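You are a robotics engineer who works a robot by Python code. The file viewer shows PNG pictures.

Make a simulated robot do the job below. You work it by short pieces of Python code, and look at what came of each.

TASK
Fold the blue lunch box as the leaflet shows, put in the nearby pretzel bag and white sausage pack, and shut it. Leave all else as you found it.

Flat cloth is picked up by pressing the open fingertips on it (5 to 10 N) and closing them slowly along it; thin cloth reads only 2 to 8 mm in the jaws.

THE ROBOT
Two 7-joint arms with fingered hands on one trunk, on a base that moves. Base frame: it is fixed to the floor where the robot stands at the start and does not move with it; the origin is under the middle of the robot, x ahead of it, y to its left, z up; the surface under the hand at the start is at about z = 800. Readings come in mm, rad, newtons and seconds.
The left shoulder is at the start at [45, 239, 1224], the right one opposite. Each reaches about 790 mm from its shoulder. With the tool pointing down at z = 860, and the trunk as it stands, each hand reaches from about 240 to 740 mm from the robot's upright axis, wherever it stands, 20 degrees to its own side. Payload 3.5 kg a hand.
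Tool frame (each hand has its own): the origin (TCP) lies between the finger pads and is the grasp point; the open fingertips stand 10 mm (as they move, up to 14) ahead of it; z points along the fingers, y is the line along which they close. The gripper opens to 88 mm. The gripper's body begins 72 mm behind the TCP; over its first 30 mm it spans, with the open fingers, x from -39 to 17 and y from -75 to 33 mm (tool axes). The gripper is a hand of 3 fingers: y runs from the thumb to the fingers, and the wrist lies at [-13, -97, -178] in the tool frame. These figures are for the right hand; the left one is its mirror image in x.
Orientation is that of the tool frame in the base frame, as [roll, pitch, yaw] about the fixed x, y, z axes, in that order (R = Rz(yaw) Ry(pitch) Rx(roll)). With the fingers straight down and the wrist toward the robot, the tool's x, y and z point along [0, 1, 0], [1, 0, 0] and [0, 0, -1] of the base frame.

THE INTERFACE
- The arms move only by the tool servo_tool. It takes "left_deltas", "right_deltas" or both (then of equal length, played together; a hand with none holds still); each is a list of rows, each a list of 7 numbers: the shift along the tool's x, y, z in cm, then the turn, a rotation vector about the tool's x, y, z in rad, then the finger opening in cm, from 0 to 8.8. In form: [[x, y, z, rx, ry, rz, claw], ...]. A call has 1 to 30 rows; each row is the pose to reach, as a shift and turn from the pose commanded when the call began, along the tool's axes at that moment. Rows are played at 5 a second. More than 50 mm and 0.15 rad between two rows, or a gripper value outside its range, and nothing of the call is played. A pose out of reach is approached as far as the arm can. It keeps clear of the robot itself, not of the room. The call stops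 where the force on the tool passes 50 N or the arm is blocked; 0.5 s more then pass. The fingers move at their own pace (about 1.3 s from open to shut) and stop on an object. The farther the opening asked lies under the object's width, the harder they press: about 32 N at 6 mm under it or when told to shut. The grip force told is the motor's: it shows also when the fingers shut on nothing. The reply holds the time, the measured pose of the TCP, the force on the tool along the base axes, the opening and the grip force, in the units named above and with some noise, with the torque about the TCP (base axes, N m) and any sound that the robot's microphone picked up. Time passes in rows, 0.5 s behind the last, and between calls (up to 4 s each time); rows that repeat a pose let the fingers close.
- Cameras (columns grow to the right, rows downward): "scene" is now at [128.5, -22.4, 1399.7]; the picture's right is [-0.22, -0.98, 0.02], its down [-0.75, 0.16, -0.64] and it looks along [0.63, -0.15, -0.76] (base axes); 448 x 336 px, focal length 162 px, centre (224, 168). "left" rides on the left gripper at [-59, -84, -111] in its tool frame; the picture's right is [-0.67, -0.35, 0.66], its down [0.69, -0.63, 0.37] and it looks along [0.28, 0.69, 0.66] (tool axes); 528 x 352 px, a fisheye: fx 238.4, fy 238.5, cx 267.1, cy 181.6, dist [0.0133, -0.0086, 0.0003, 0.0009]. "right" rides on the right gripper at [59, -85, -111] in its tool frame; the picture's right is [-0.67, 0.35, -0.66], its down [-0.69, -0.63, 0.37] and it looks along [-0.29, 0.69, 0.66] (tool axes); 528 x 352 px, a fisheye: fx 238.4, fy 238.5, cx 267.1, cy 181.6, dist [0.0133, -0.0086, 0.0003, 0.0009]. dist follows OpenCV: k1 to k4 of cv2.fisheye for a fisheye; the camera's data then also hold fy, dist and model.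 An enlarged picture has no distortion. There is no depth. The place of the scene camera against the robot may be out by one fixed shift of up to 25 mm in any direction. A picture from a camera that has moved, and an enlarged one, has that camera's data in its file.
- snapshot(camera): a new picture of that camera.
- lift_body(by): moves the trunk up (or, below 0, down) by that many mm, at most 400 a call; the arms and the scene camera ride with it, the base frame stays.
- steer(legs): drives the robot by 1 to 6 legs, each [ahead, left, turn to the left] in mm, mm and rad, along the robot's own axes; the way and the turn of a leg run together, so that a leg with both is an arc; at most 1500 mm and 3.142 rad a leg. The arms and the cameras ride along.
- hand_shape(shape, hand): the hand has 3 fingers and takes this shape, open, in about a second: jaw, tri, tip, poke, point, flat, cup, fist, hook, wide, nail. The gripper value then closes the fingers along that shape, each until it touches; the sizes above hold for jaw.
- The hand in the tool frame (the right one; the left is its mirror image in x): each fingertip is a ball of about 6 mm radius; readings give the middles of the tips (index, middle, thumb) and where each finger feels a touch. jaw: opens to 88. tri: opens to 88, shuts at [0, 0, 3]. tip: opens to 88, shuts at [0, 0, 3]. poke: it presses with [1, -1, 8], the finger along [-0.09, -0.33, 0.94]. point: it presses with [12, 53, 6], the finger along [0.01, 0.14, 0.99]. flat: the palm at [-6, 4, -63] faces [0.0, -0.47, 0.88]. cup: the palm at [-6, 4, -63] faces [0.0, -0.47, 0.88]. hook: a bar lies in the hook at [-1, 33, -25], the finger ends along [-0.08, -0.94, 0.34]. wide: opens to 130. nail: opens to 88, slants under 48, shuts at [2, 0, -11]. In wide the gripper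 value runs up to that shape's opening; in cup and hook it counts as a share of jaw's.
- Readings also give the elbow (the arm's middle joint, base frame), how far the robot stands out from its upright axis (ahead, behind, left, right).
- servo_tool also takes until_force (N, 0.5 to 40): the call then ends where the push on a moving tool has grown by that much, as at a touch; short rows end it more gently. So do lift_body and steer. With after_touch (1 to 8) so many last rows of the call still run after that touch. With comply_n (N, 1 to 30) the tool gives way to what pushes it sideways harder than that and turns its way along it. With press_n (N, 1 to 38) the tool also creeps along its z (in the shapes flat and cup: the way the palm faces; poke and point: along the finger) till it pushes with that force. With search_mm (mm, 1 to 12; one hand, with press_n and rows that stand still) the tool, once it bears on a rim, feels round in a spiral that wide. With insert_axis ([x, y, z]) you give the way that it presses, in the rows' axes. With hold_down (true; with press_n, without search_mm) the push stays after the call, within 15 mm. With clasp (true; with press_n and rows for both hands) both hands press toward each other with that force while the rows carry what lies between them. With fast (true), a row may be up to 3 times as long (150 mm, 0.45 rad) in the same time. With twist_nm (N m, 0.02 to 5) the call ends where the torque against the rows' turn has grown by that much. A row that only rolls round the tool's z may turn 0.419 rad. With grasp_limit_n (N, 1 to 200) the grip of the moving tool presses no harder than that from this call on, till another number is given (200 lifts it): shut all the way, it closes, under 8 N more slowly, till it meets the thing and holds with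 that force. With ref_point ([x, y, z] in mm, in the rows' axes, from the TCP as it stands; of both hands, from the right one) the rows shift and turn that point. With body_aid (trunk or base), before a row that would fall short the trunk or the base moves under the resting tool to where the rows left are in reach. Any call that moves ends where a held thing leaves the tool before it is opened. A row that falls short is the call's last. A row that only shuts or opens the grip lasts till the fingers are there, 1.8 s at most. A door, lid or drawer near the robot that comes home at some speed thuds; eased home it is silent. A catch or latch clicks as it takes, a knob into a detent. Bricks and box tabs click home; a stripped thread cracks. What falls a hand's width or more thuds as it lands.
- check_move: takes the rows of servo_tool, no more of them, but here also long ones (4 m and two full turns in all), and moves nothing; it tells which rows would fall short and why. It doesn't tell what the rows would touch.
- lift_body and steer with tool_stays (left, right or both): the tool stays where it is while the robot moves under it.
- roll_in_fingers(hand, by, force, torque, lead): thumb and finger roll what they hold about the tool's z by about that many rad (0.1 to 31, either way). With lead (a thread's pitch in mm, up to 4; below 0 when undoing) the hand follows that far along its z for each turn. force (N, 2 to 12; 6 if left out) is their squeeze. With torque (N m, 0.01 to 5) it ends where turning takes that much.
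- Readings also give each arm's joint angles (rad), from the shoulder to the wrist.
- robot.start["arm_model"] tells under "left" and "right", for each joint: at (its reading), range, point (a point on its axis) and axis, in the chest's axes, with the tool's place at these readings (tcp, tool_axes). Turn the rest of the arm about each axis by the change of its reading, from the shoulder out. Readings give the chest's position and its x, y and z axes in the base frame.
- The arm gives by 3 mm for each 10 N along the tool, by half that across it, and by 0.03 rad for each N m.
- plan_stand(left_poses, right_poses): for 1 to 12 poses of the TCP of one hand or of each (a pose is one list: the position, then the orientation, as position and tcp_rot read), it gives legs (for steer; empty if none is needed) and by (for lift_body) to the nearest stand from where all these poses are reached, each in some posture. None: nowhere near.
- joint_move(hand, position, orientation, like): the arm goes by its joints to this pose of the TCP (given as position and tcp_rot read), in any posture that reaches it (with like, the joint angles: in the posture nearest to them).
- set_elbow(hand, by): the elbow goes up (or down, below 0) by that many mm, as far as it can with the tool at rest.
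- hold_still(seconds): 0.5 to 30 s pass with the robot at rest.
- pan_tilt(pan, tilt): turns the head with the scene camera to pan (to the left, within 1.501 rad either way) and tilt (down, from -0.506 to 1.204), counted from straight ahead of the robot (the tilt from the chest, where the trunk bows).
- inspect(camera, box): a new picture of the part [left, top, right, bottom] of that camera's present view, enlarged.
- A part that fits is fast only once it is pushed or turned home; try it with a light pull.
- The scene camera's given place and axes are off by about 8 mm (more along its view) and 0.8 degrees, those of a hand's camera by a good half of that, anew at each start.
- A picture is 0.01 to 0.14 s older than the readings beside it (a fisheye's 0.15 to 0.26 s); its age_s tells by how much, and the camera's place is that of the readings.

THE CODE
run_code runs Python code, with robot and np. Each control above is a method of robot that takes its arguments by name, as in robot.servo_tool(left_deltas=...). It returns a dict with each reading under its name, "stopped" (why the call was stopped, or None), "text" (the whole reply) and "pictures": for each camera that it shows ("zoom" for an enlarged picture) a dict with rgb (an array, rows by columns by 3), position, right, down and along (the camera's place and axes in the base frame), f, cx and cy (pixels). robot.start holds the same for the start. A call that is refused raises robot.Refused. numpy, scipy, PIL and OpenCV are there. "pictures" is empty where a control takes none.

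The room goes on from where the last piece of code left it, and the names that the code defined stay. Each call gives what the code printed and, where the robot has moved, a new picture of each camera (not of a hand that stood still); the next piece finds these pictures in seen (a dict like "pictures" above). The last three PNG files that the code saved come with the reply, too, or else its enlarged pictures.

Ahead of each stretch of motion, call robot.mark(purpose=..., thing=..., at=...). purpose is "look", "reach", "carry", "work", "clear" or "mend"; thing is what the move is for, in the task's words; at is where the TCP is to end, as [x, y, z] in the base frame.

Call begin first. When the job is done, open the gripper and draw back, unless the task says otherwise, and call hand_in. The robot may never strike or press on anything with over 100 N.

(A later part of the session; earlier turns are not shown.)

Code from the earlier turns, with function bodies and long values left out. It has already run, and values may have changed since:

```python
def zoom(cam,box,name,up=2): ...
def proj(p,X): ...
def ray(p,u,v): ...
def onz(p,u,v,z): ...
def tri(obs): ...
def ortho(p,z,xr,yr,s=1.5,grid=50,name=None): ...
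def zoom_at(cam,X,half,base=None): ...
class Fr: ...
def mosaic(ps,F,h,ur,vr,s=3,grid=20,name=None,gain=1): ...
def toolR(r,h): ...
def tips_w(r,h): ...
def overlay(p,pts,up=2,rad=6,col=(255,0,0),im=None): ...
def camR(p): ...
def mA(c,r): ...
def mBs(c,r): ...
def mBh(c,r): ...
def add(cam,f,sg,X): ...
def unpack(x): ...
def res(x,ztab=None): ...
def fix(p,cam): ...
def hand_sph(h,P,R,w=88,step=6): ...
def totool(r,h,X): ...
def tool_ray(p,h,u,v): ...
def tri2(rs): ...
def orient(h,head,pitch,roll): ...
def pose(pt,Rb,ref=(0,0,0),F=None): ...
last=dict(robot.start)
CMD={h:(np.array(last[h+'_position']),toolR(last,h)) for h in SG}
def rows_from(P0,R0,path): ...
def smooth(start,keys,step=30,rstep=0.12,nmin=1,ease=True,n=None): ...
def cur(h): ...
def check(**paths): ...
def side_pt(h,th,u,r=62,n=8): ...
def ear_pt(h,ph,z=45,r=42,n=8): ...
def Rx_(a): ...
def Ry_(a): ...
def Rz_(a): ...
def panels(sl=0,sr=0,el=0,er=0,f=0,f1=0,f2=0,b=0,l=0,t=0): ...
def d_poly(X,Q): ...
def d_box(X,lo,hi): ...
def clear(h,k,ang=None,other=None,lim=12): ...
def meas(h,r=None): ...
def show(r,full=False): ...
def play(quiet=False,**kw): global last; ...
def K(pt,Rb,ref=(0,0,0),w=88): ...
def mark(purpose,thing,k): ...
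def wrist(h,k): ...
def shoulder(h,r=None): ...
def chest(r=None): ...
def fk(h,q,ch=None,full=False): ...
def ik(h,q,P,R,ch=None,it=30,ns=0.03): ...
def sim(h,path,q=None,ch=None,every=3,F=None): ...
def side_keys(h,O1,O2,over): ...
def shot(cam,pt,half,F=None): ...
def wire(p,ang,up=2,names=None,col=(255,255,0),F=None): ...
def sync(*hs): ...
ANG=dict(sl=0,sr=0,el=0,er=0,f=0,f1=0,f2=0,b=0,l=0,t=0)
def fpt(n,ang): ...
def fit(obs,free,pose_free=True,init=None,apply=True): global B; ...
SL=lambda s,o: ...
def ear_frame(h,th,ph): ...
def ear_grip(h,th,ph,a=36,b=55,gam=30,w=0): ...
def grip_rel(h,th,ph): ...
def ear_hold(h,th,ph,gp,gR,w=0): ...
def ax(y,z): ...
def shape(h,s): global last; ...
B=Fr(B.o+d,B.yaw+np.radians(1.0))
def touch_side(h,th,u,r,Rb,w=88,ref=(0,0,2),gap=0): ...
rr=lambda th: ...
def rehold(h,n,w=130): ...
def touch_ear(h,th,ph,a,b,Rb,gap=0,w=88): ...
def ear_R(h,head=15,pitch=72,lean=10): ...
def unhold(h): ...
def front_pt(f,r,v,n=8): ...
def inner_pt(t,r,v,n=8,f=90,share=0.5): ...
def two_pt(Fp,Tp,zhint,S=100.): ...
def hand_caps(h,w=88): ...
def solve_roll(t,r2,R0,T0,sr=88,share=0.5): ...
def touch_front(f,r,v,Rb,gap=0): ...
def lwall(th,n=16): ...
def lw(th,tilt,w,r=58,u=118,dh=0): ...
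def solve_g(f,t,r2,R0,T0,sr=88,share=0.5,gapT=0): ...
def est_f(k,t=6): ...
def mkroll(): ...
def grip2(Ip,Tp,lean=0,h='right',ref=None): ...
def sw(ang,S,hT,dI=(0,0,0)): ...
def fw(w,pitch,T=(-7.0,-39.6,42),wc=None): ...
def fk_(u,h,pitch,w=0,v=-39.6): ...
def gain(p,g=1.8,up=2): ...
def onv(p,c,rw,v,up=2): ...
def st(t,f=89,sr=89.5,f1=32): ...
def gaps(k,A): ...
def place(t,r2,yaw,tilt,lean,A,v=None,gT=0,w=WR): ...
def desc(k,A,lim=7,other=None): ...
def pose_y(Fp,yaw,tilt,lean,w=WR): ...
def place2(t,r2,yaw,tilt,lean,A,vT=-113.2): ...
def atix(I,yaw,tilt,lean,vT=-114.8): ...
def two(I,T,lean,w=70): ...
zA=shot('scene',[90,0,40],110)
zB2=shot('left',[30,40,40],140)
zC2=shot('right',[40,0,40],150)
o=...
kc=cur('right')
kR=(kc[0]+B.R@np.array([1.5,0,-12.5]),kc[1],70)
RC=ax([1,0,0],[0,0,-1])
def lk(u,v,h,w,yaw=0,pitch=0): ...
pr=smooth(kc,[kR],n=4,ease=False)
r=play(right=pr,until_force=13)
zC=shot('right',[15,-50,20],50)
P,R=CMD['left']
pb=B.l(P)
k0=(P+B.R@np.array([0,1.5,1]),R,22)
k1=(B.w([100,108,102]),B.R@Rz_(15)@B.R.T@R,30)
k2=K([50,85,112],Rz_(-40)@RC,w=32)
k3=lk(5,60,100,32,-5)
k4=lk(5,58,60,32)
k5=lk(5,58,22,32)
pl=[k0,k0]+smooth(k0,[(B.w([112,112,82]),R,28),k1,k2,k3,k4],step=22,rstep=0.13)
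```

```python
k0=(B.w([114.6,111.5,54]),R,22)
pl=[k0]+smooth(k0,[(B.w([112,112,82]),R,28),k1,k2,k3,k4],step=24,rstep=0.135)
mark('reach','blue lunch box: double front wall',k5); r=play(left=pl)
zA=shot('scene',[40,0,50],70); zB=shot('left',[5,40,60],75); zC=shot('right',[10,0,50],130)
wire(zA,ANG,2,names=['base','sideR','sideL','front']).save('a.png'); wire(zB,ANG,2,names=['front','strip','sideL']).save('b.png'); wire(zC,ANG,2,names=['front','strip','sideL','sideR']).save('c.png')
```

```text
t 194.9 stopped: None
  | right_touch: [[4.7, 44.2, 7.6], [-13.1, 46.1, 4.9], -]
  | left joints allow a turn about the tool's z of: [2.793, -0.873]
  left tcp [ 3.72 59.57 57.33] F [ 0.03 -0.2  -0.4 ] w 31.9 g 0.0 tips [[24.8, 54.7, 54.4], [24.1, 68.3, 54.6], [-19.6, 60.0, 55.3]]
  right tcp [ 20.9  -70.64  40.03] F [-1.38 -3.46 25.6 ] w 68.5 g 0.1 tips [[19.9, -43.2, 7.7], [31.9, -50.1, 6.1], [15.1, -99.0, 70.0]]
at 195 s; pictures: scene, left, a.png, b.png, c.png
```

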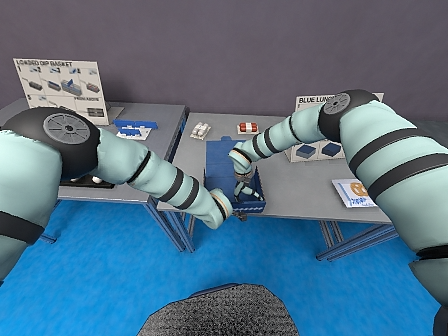

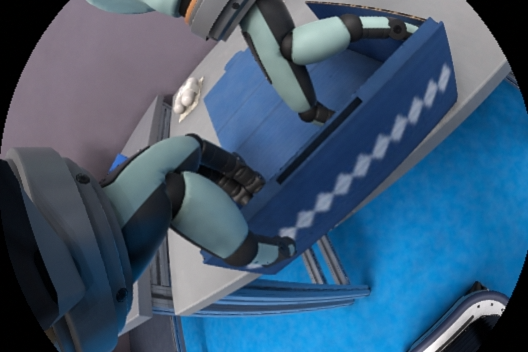

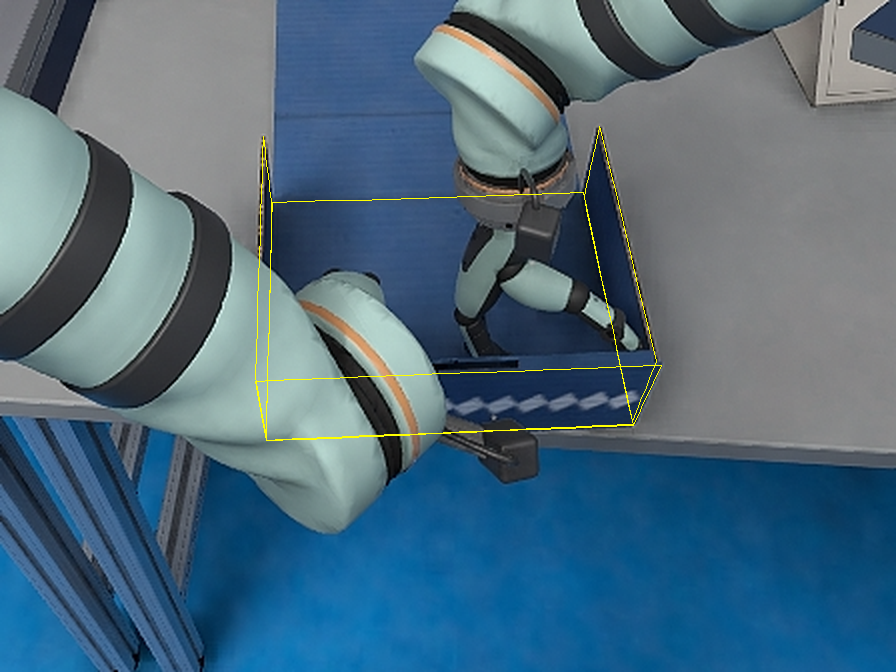

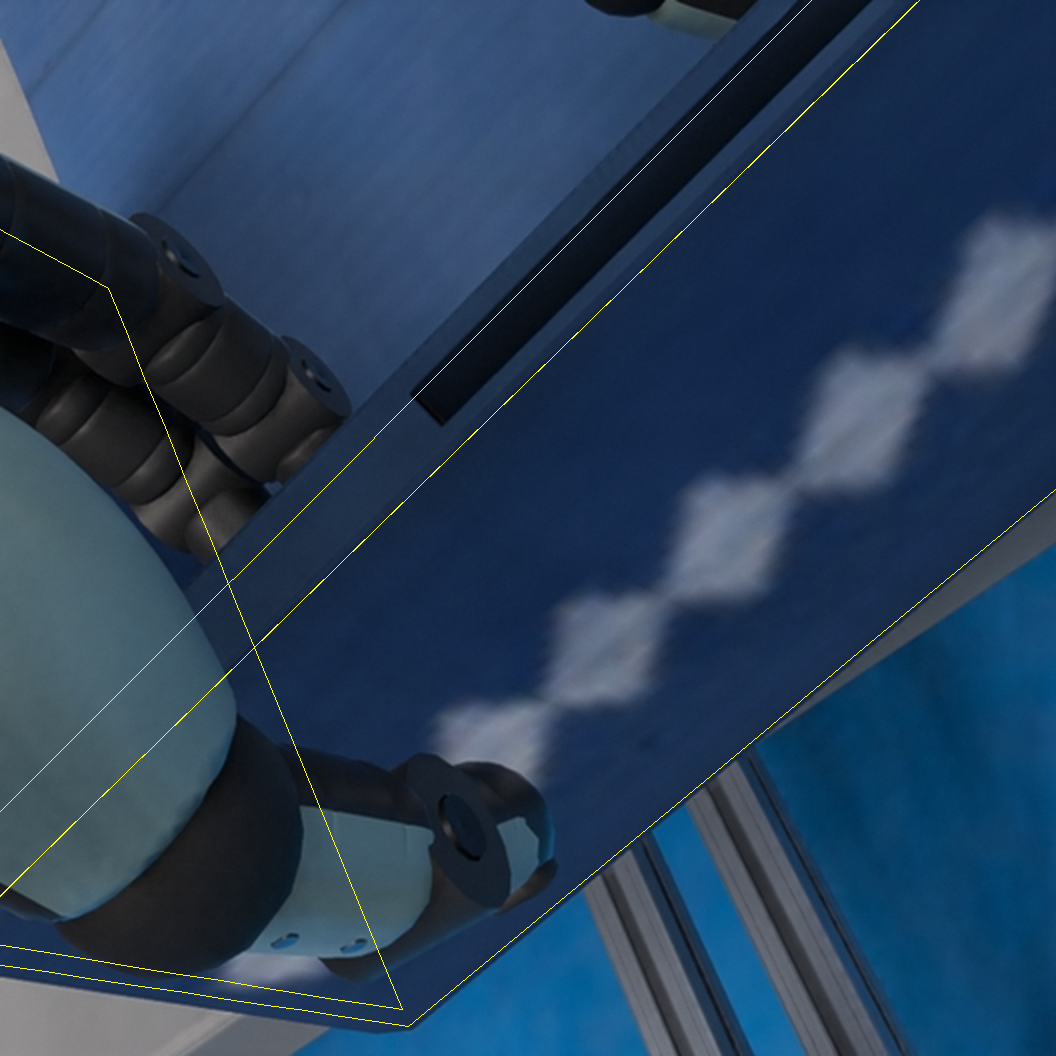

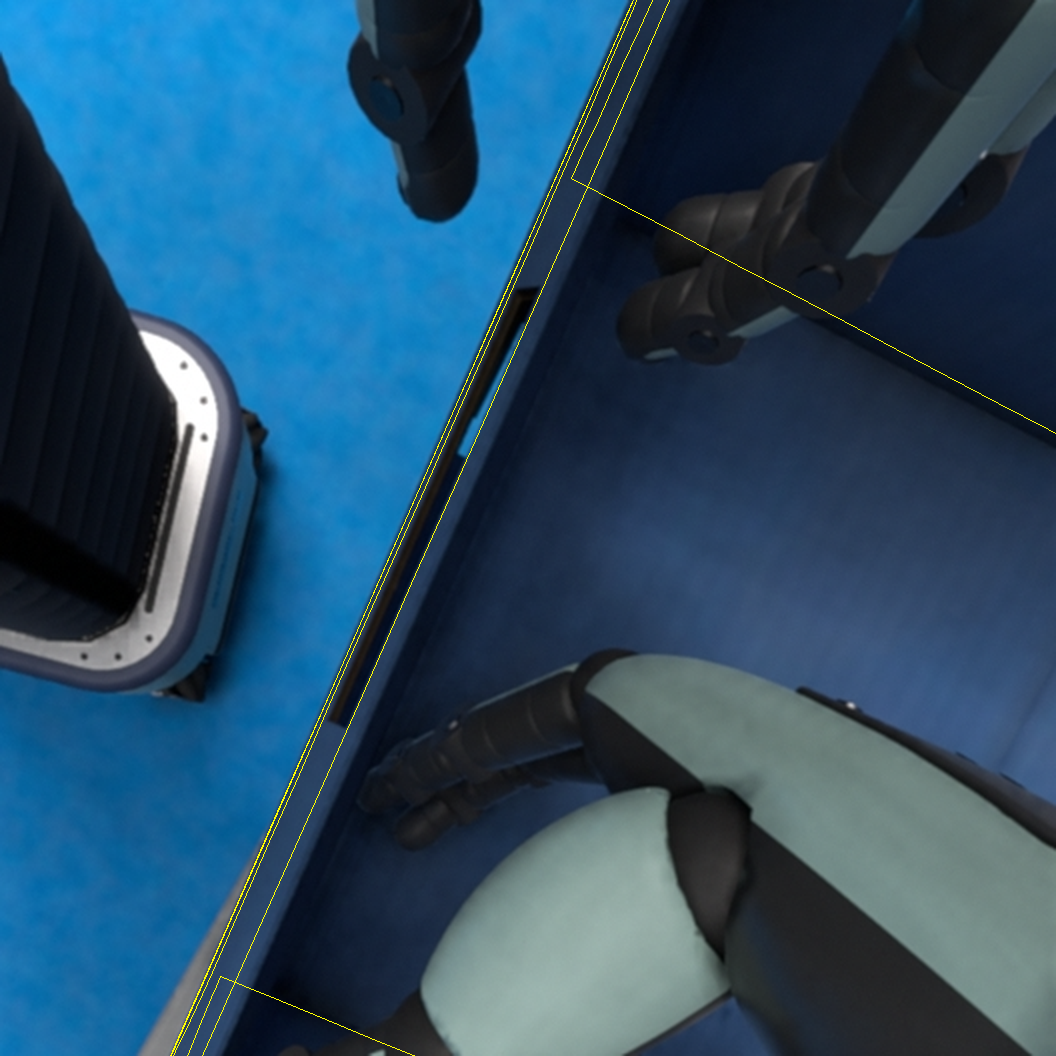

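```python
k5=lk(4.5,58,14,30)
pl=smooth(cur('left'),[lk(4.5,58,34,30)],n=2,ease=False)+smooth(lk(4.5,58,34,30),[k5],n=6,ease=False)
r=play(left=pl,until_force=3); print(r['left_fingertips'],r['left_wrist_torque'])
P,R=meas('left'); k=(B.w([3.3,58,B.l(P)[2]+0.5]),B.R@RC,0)
mark('work','blue lunch box: press the inner wall against the ears and its top down',k)
r=play(left=[k]*4,grasp_limit_n=18); print(r['left_fingertips'],r['left_wrist_torque'])
zC=shot('right',[10,20,60],110); gain(zC,1.6).save('c.png'); zB=shot('left',[5,10,70],50); gain(zB,1.6).save('b.png')
```

```text
t 198.2 stopped: None
  | right_touch: [[8.7, 41.2, 5.1], [-13.0, 45.1, 5.2], -]
  | left joints allow a turn about the tool's z of: [2.618, -0.698]
  left tcp [ 5.47 58.12 11.73] F [ 0.02  0.51 -1.2 ] w 31.7 g 0.1 tips [[26.5, 53.3, 8.9], [25.9, 66.9, 9.0], [-16.7, 57.9, 9.6]]
  right tcp [ 21.26 -70.39  39.93] F [ 0.11 -2.62 25.4 ] w 67.5 g 0.2 tips [[20.2, -44.3, 8.0], [32.4, -49.9, 6.0], [15.3, -98.7, 69.9]]
[[-4.8, 21.1, 2.8], [8.8, 20.4, 2.7], [-0.3, -22.2, 2.2]] [0.01, -0.05, -0.02]
t 199.5 stopped: None
  | left_touch: [-, [8.9, 12.4, 4.1], -]
  | right_touch: [[8.8, 40.3, 5.9], [-12.8, 45.0, 4.3], -]
  | left joints allow a turn about the tool's z of: [2.618, -0.698]
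  left tcp [ 4.05 58.1  11.93] F [ 1.25 -0.21  1.3 ] w 17.9 g 0.0 tips [[22.5, 52.5, 7.0], [22.4, 66.8, 8.6], [-7.7, 58.7, 9.8]]
  right tcp [ 21.16 -70.4   39.93] F [-1.18 -2.82 25.9 ] w 68.0 g 0.0 tips [[19.9, -45.1, 9.5], [32.3, -49.9, 6.0], [15.2, -98.7, 69.9]]
[[-5.5, 18.5, 4.8], [8.8, 18.3, 3.3], [0.6, -11.7, 2.2]] [0.0, 0.1, 0.03]
at 199 s; pictures: scene, left, c.png, b.png
```

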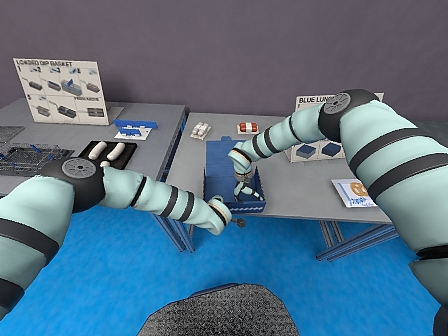

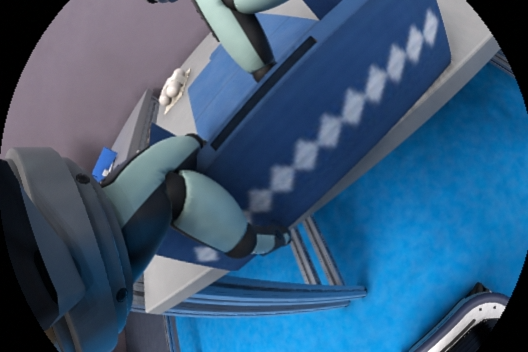

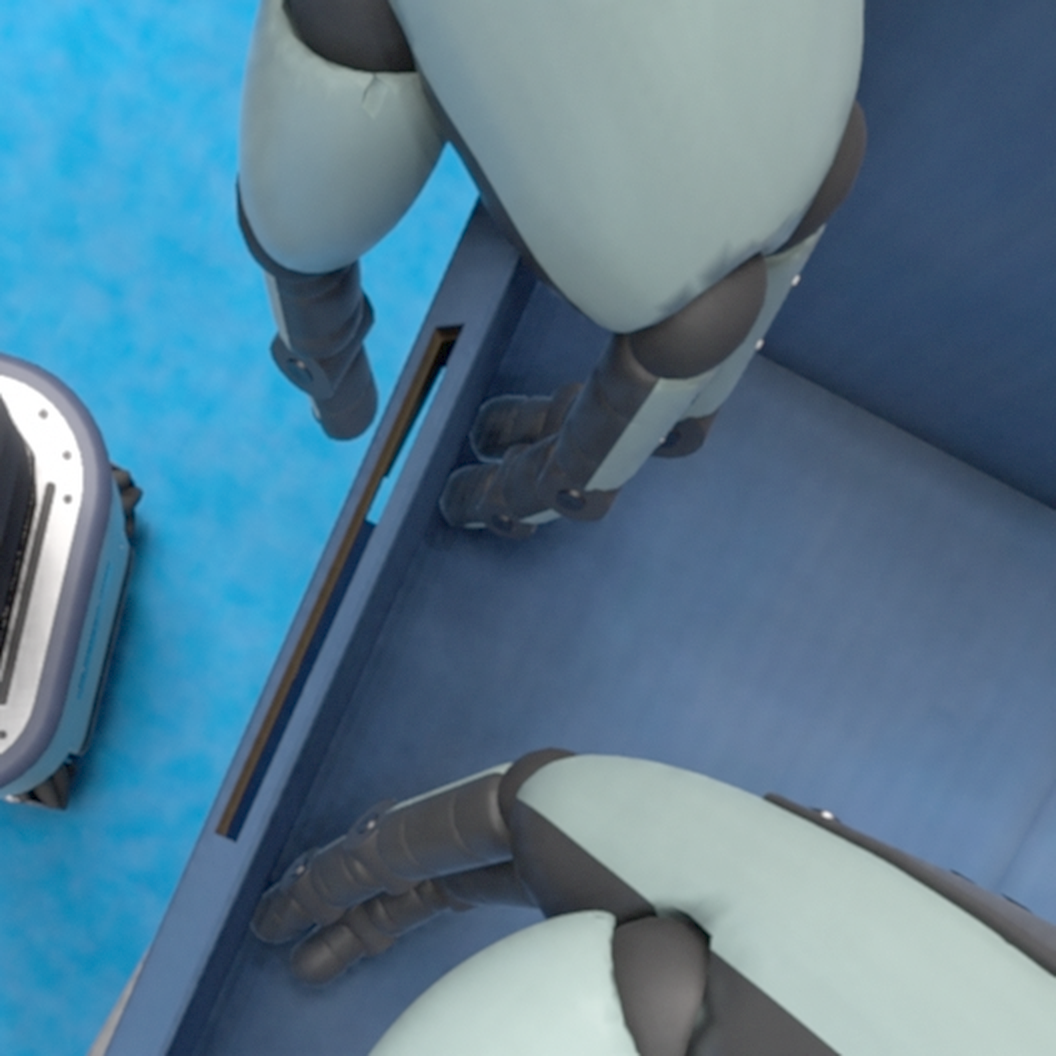

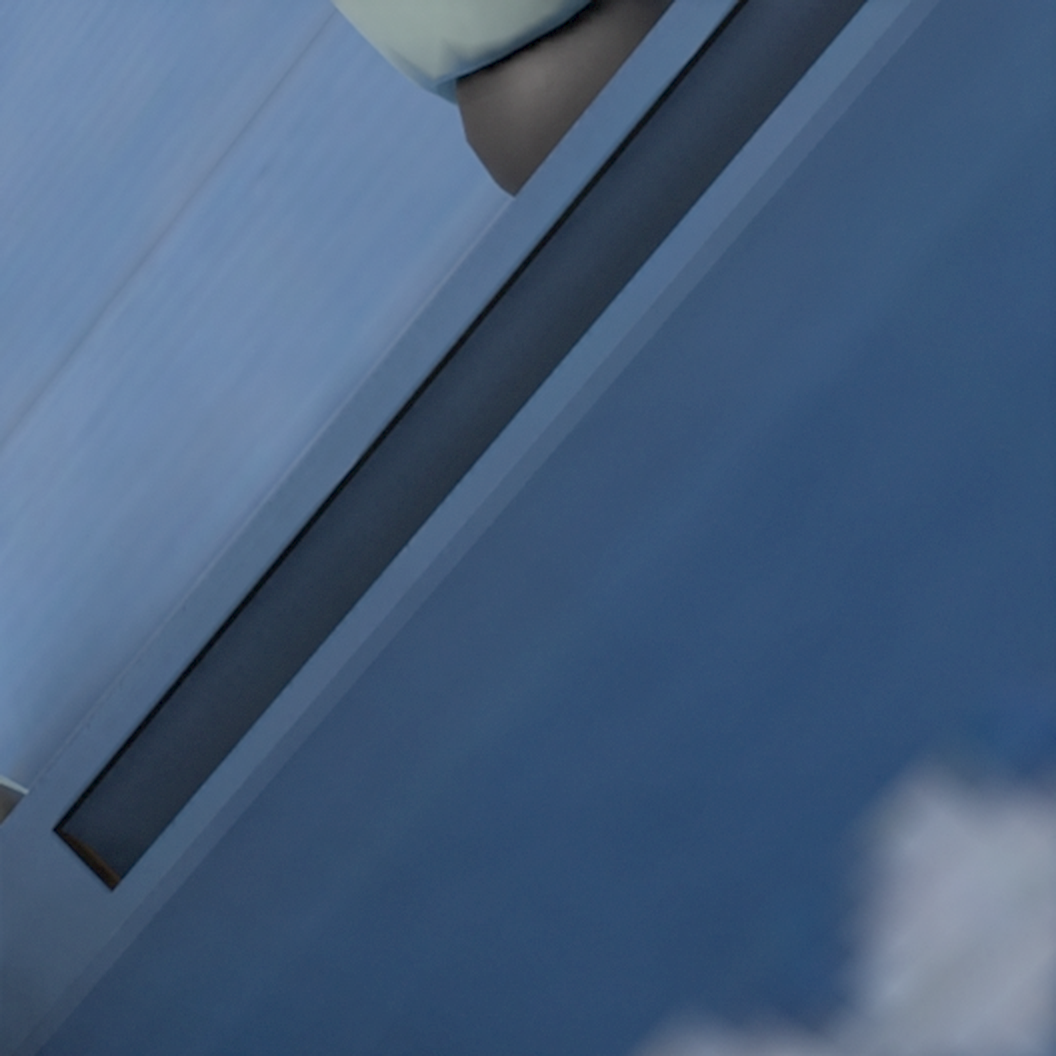

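```python
k=(B.w([4.2,58,16]),B.R@RC,0)
r=play(left=[k]*6,grasp_limit_n=25); print(r['left_fingertips'],r['left_wrist_torque'])
zC=shot('right',[10,20,60],110); gain(zC,1.6).save('c.png'); zB=shot('left',[5,-60,70],70); gain(zB,1.6).save('b.png')
```

```text
t 200.9 stopped: None
  | left_touch: [[-2.4, 7.4, 2.1], [7.8, 6.4, 2.2], [0.6, -3.5, 1.0]]
  | right_touch: [-, [-13.2, 45.1, 5.0], -]
  | left joints allow a turn about the tool's z of: [2.618, -0.698]
  left tcp [ 3.62 58.94 12.43] F [-4.49  1.52 -4.3 ] w 11.1 g 24.4 tips [[14.0, 55.9, 9.7], [13.9, 67.8, 11.5], [-4.2, 59.6, 11.4]]
  right tcp [ 21.21 -70.7   40.13] F [ 0.25 -3.5  25.3 ] w 68.0 g 0.0 tips [[20.6, -44.5, 8.1], [34.1, -50.5, 5.8], [15.3, -99.0, 70.1]]
[[-3.0, 10.4, 2.6], [8.9, 10.3, 0.8], [0.6, -7.8, 1.1]] [-0.03, 0.22, -0.01]
at 201 s; pictures: scene, left, c.png, b.png
```

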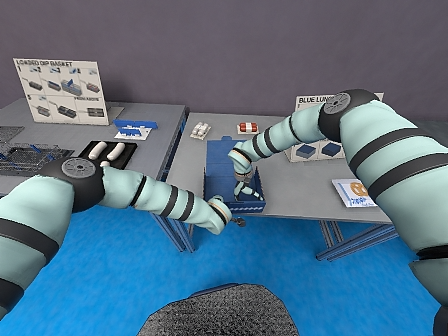

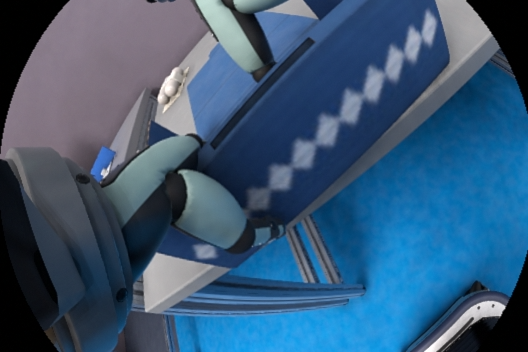

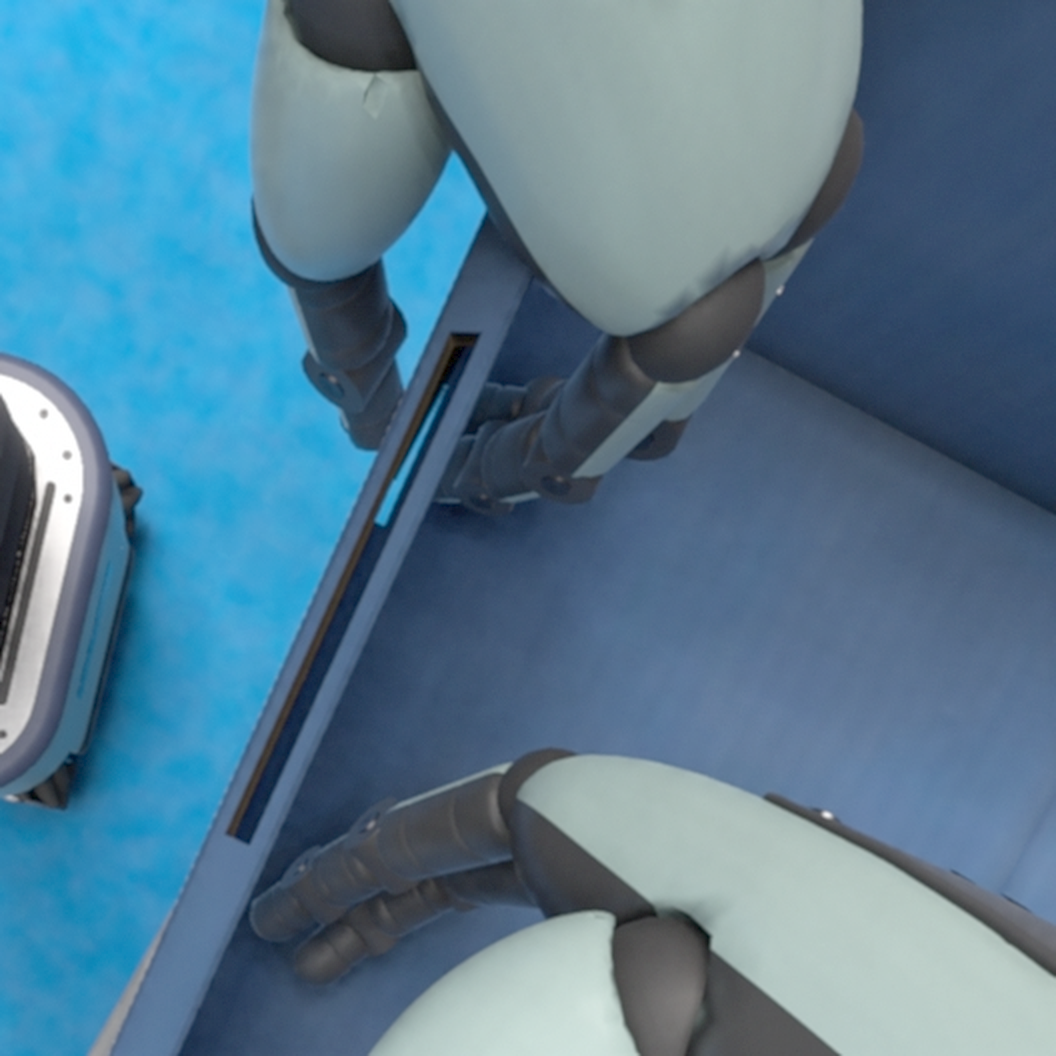

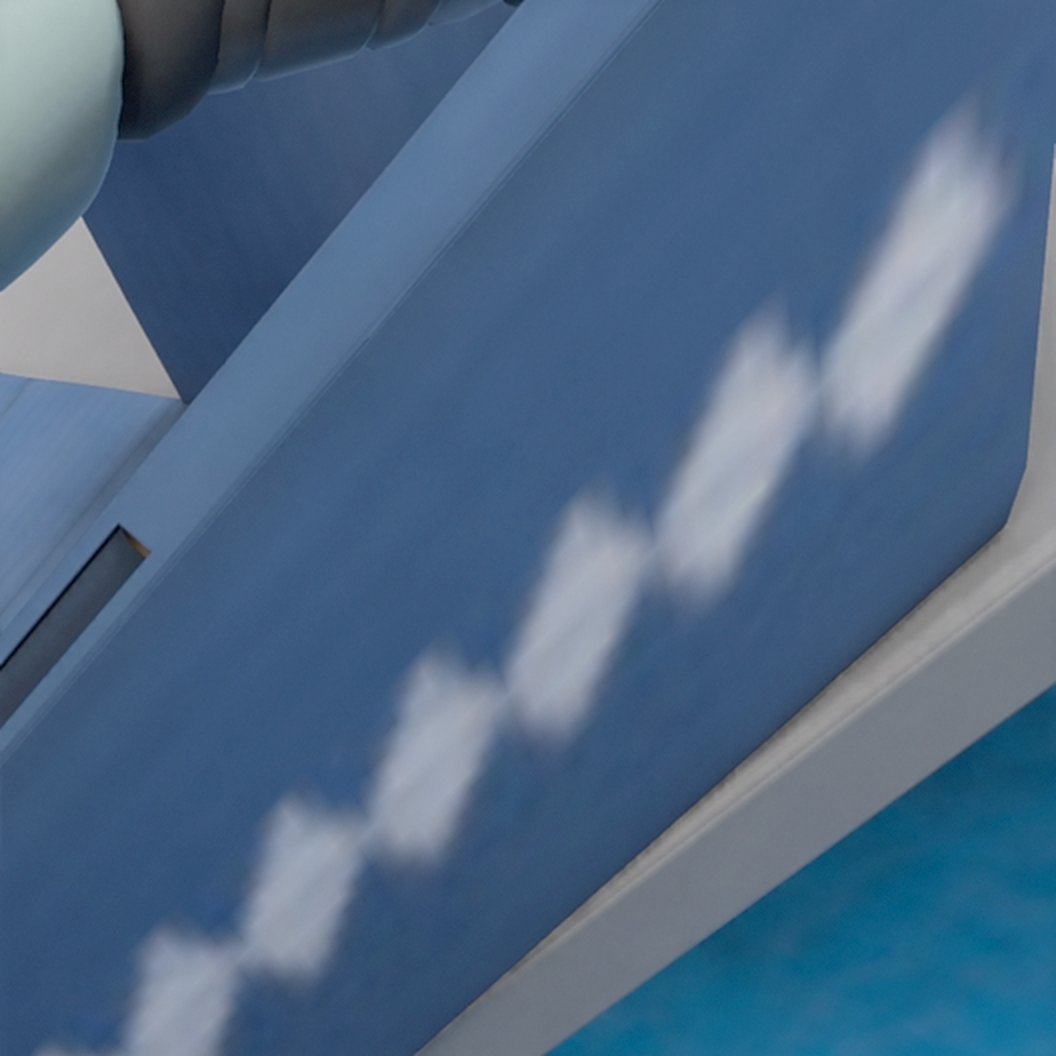

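```python
sync('left'); P,R=CMD['left']
k=(P+B.R@np.array([-0.7,0,-1]),R,0)
r=play(left=[k]*10,press_n=28); print(r['left_fingertips'],r['left_wrist_torque'])
zC=shot('right',[5,-60,70],75); gain(zC,1.6).save('c.png'); zB=shot('left',[5,-60,70],70); gain(zB,1.6).save('b.png')
```

```text
t 203.3 stopped: None
  | left_touch: [[-1.5, 6.0, 2.0], [8.4, 5.4, 0.5], [0.6, -4.0, 0.6]]
  | right_touch: [-, [-13.3, 46.7, 4.8], -]
  | left joints allow a turn about the tool's z of: [2.443, -0.873]
  left tcp [ 2.27 57.21  8.13] F [-3.79  2.24 29.6 ] w 11.3 g 24.5 tips [[11.2, 54.8, 5.9], [12.0, 66.5, 7.1], [-5.5, 57.8, 7.2]]
  right tcp [ 21.03 -70.83  40.33] F [ 3.73 -4.37 23.7 ] w 68.1 g 0.1 tips [[20.7, -44.7, 8.2], [32.8, -50.2, 6.9], [14.8, -99.0, 70.3]]
[[-2.4, 9.0, 2.1], [9.3, 9.7, 0.8], [0.6, -7.8, 1.1]] [0.05, 0.62, 0.04]
at 203 s; pictures: scene, c.png, b.png
```

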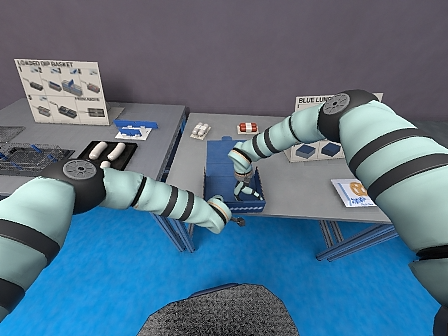

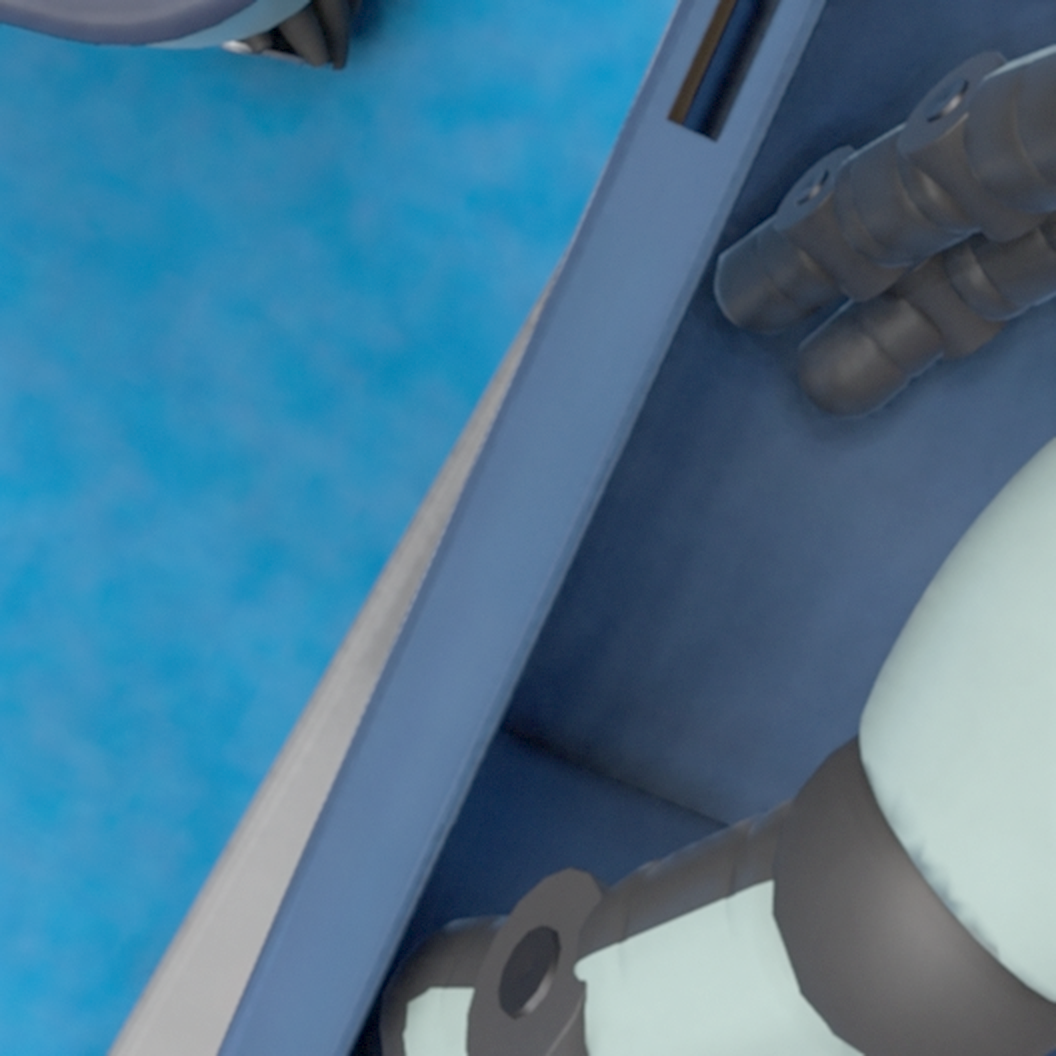

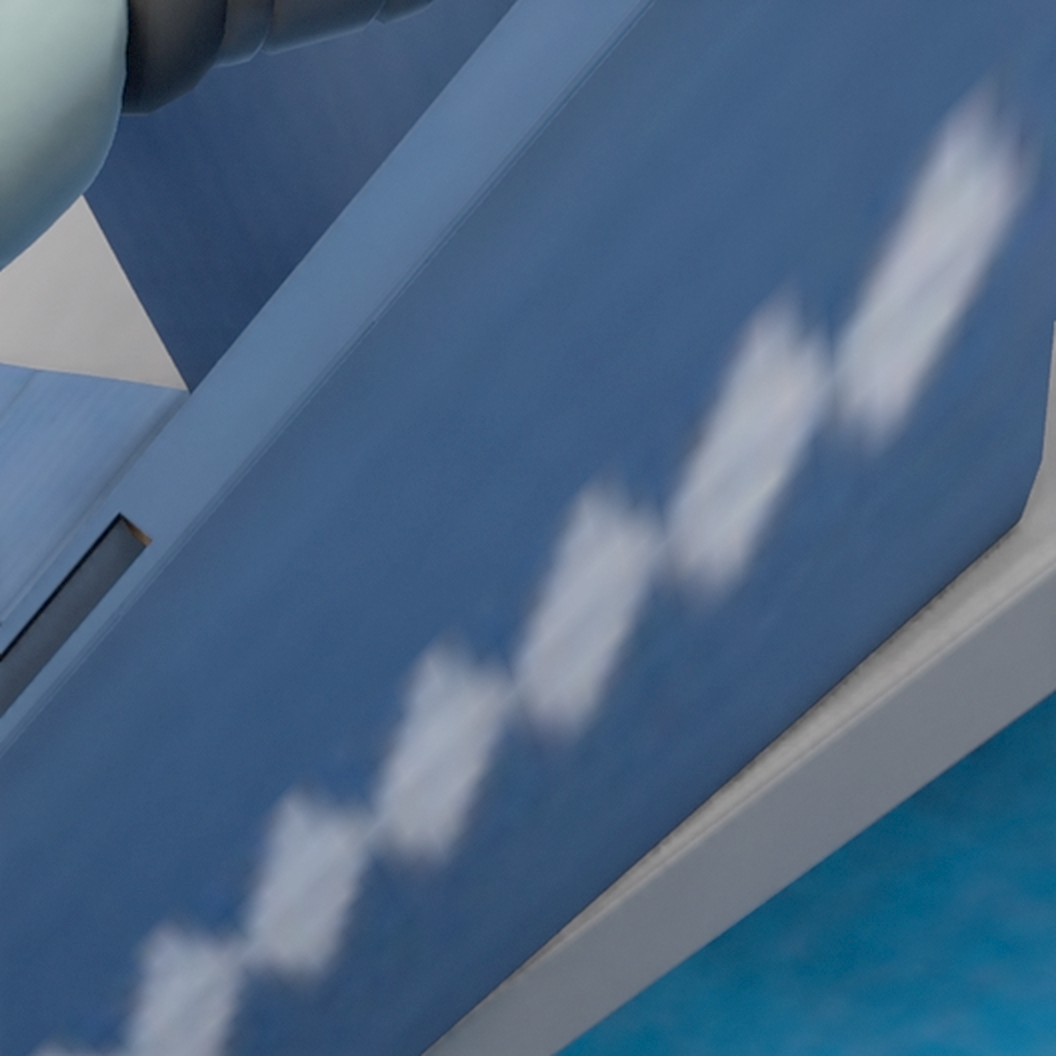

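```python
print([l for l in last['text'].split('\n') if not l.startswith(('left_','right_'))])
z1=shot('left',[2,-33,80],14); z2=shot('right',[2,-33,80],14); z3=shot('right',[3,-108,78],22)
gain(z1,1.6).save('a.png'); gain(z2,1.6).save('b.png'); gain(z3,1.6).save('c.png')
print(B.l(z1['position']),B.l(z2['position']))
```

```text
['time_s: 203.3', "left joints allow a turn about the tool's z of: [2.443, -0.873]", 'trunk travel left (down, up): [-298.0, 157.0]', 'robot x, y, heading: [-0.7, 4.5, 0.003]', 'stands out: [540.0, 230.0, 306.0, 365.0]', 'chest position: [-11.9, 0.6, 1221.9]', 'chest axes: [[0.9979, 0.0, -0.0651], [0.0, 1.0, -0.0004], [0.0651, 0.0004, 0.9979]]', 'head pan, tilt: [-0.218, 0.801]']
[-88.25  -1.4  127.42] [ -1.13 -31.31 174.94]
at 203 s; pictures: a.png, b.png, c.png
```

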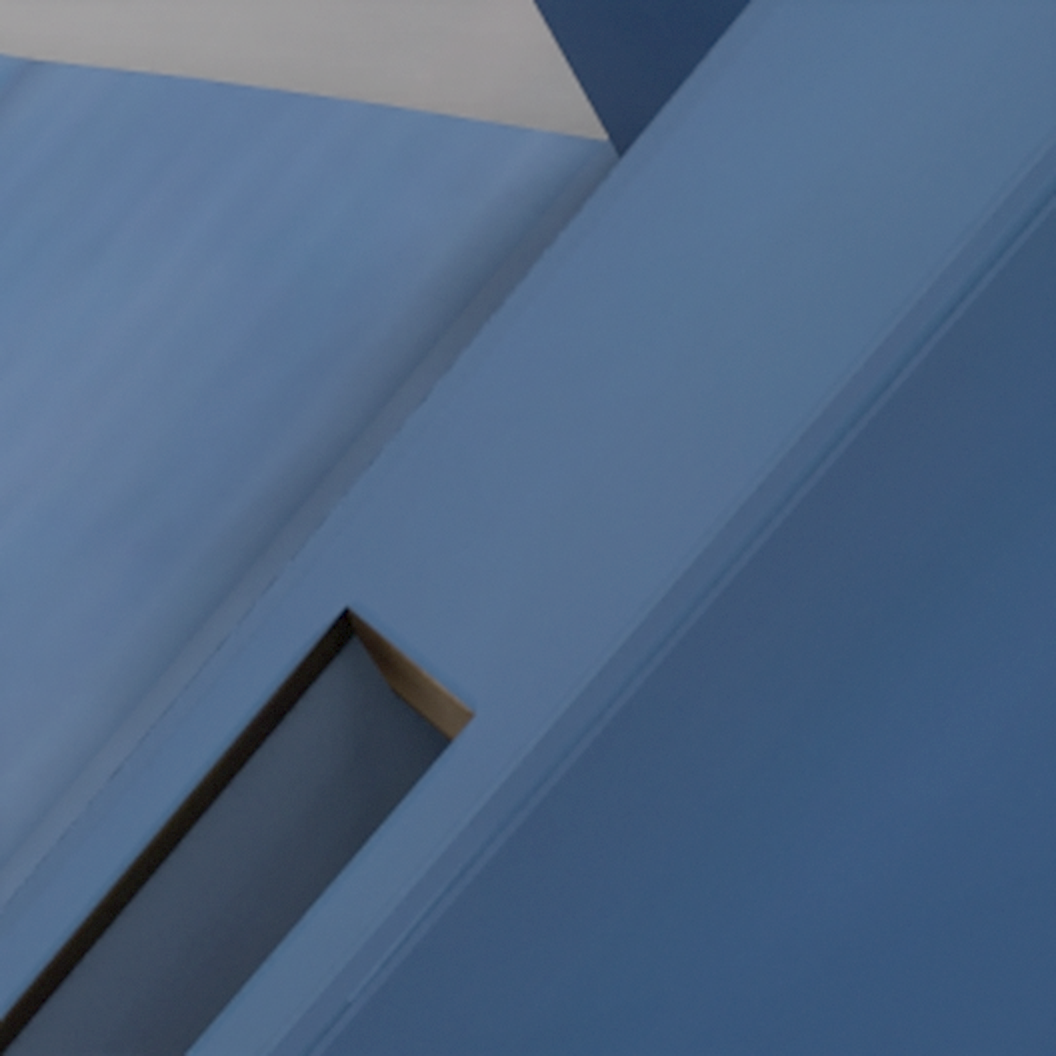

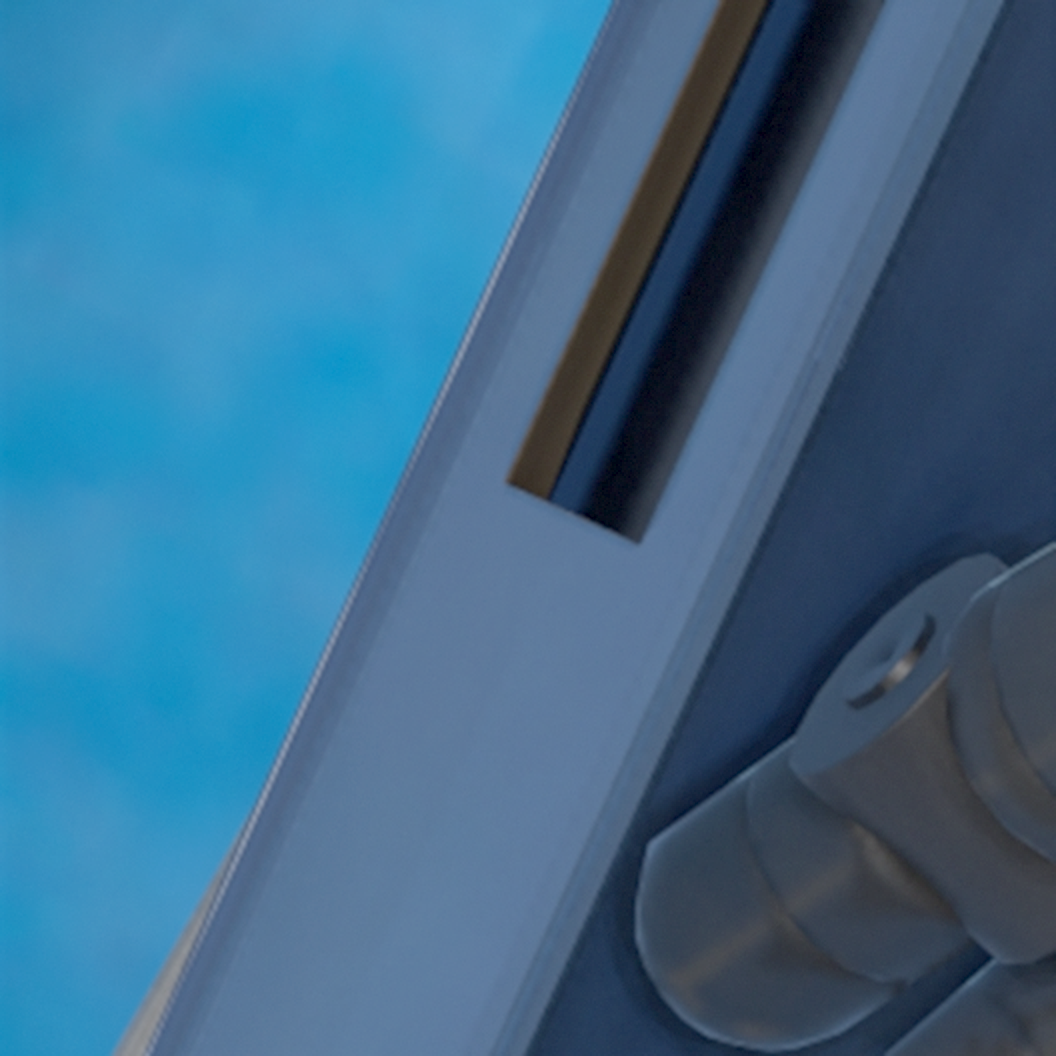

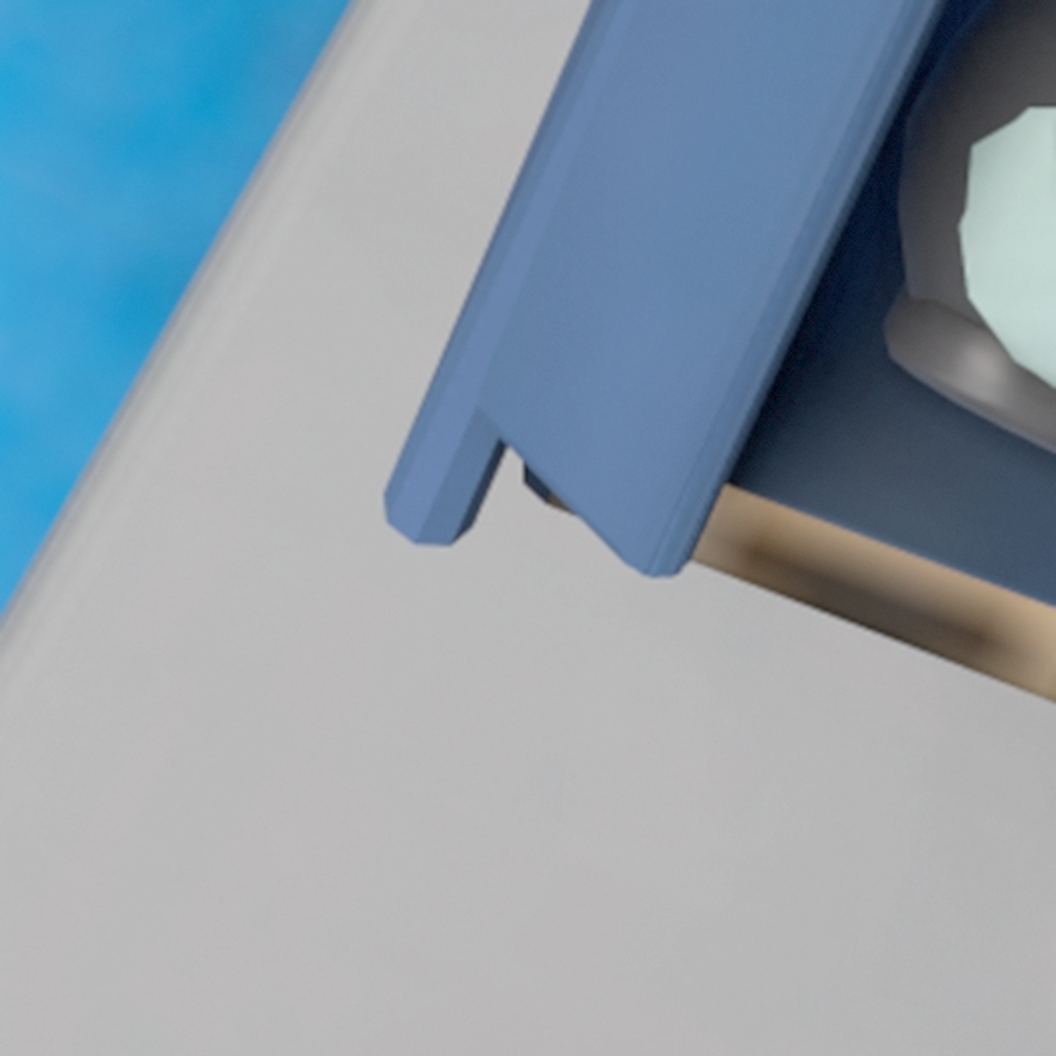

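```python
Xn,e1=tri([(z1,474/2,714/2),(z2,508/2,483/2)]); Xf,e2=tri([(z1,348/2,606/2),(z2,640/2,544/2)])
a,b=B.l(Xn),B.l(Xf); print(a,b,e1,e2,'slope',np.degrees(np.arctan2(b[2]-a[2],b[0]-a[0])),'len',np.linalg.norm(b-a))
for n,c,rw,hh in [('outer face top',385,510,79),('outer hinge',505,445,79),('ear crease out',524,478,76),('strip inner silhouette',725,490,81),('wall top out',700,560,77),('wall top in',730,487,77)]:
    print(n,B.l(onz(z3,c/2,rw/2,B.o[2]+hh)).round(1))
```

```text
[  1.58 -31.47  78.  ] [  5.01 -31.5   80.19] [0.8669234311929295, 0.8669234311930056] [0.8679837970175303, 0.867983797017543] slope 32.54997953168987 len 4.065141314092335
outer face top [  -1. -110.   79.]
outer hinge [   1.2 -107.1   79. ]
ear crease out [   2.1 -110.2   76. ]
strip inner silhouette [   6.9 -104.5   81. ]
wall top out [   7.4 -109.8   77. ]
wall top in [   7.3 -107.5   77. ]
at 203 s; pictures: none, as the robot has not moved
```

```python
ANG.update(f1=57.5,f2=122.5,sl=90,sr=91.5)
B=Fr(B.o+B.R@np.array([0.6,1.0,0]),B.yaw)
kc=cur('right'); P,R=meas('right'); print(B.l(kc[0]),B.l(P))
FT=np.array([-2,6,3.])
def rp(u,v,h,pitch=-10,w=0): return K([u,v,h],Ry_(-pitch)@RC,FT,w)
kA=(B.w(B.l(P)+[6,6,12]),R,62)
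kB=pose_y([45,-50,105],80,-22,8,w=40)
kC=pose_y([30,-70,112],42,-12,0,w=16)
kD=rp(7.5,-85,100); kE=rp(7.5,-85,92)
pr=smooth(kc,[kA,kB,kC,kD,kE],step=22,rstep=0.13)
for k in pr: desc(k,ANG,lim=8,other=(*meas('left'),10))
check(right=pr+[rp(7.5,-85,74)]); q=sim('right',pr,every=3)
```

```text
[ 18.79 -74.47  33.96] [ 20.43 -71.83  40.33]
w 66 th [ 18. -94.  72.] ix [ 22. -43.  14.] mi [ 35. -49.  11.] table:miD 6, base:miD 4, inner:thD 7
w 59 th [ 24. -91.  86.] ix [ 28. -41.  36.] mi [ 41. -46.  33.] 
w 54 th [ 28. -93. 103.] ix [ 33. -42.  62.] mi [ 46. -47.  59.] 
w 48 th [ 32. -95. 118.] ix [ 36. -44.  86.] mi [ 49. -49.  83.] 
w 43 th [ 34. -97. 126.] ix [ 38. -47. 103.] mi [ 51. -51. 100.] 
w 38 th [ 33. -96. 125.] ix [ 39. -50. 107.] mi [ 53. -54. 104.] 
w 33 th [ 29. -94. 124.] ix [ 39. -52. 108.] mi [ 52. -58. 106.] 
w 29 th [ 23. -92. 123.] ix [ 37. -55. 109.] mi [ 49. -62. 108.] 
w 24 th [ 17. -90. 121.] ix [ 33. -59. 111.] mi [ 44. -67. 109.] 
w 20 th [ 12. -88. 120.] ix [ 29. -62. 112.] mi [ 39. -72. 110.] 
w 16 th [  8. -86. 119.] ix [ 25. -65. 113.] mi [ 34. -76. 112.] 
w 13 th [  5. -86. 119.] ix [ 22. -68. 113.] mi [ 30. -79. 112.] 
w 10 th [  1. -85. 117.] ix [ 18. -70. 112.] mi [ 25. -83. 111.] 
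w 8 th [ -2. -84. 115.] ix [ 15. -73. 111.] mi [ 19. -86. 110.] 
w 5 th [ -4. -84. 112.] ix [ 11. -75. 108.] mi [ 14. -89. 107.] 
w 2 th [ -4. -84. 109.] ix [  9. -77. 105.] mi [ 10. -91. 104.] 
w 0 th [ -4. -83. 104.] ix [  8. -78. 101.] mi [  8. -92. 100.] 
w 0 th [ -4. -83.  96.] ix [  8. -78.  93.] mi [  7. -92.  92.] strip:miD 5, inner:miD 5, hand:cam 8
right hand would fall short: row 9, 10, 11, 12, 13, 14, 15, 16, 17, 18, 19 (row 9: joint 3, 7 at its end (1 is at the shoulder); short by 5.0 mm and 0.07 rad; another posture of the arm reaches the last pose; with body_aid the robot looks for a place from which the rows are in reach)
right fingertips at the last pose, as now bent (base frame): [[432.0, -207.0, 870.0], [429.0, -221.0, 870.0], [351.0, -199.0, 885.0]]
0 [ 1.62  0.57 -2.19  1.32 -1.32  1.16  2.53] elbow [ -32. -172.  433.] err 0.0 0.00
3 [ 1.68  0.88 -2.04  1.61 -1.38  0.98  2.53] elbow [ -48. -253.  478.] err 0.0 0.00
6 [ 1.65  1.09 -1.98  1.81 -1.51  0.74  2.8 ] elbow [ -73. -309.  486.] err 0.0 0.00
9 [ 0.68  1.03 -0.75  2.02 -2.51  1.5   3.  ] elbow [-150. -370.  301.] err 0.1 0.00
11 [ 0.47  0.84 -0.49  2.11 -2.86  1.79  3.  ] elbow [-183. -352.  239.] err 5.8 0.04
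12 [ 0.44  0.82 -0.48  2.15 -2.86  1.85  3.  ] elbow [-190. -350.  231.] err 25.3 0.17
13 [ 0.41  0.8  -0.46  2.19 -2.86  1.9   3.  ] elbow [-198. -348.  224.] err 43.4 0.30
14 [ 0.38  0.79 -0.44  2.22 -2.86  1.95  3.  ] elbow [-205. -347.  218.] err 60.3 0.43
15 [ 0.35  0.77 -0.43  2.25 -2.86  1.99  3.  ] elbow [-213. -346.  211.] err 76.2 0.56
16 [ 0.32  0.75 -0.41  2.28 -2.86  2.02  3.  ] elbow [-220. -345.  206.] err 89.2 0.67
17 [ 0.3   0.74 -0.41  2.27 -2.86  2.    3.  ] elbow [-226. -343.  201.] err 92.0 0.68
at 203 s; pictures: scene
```

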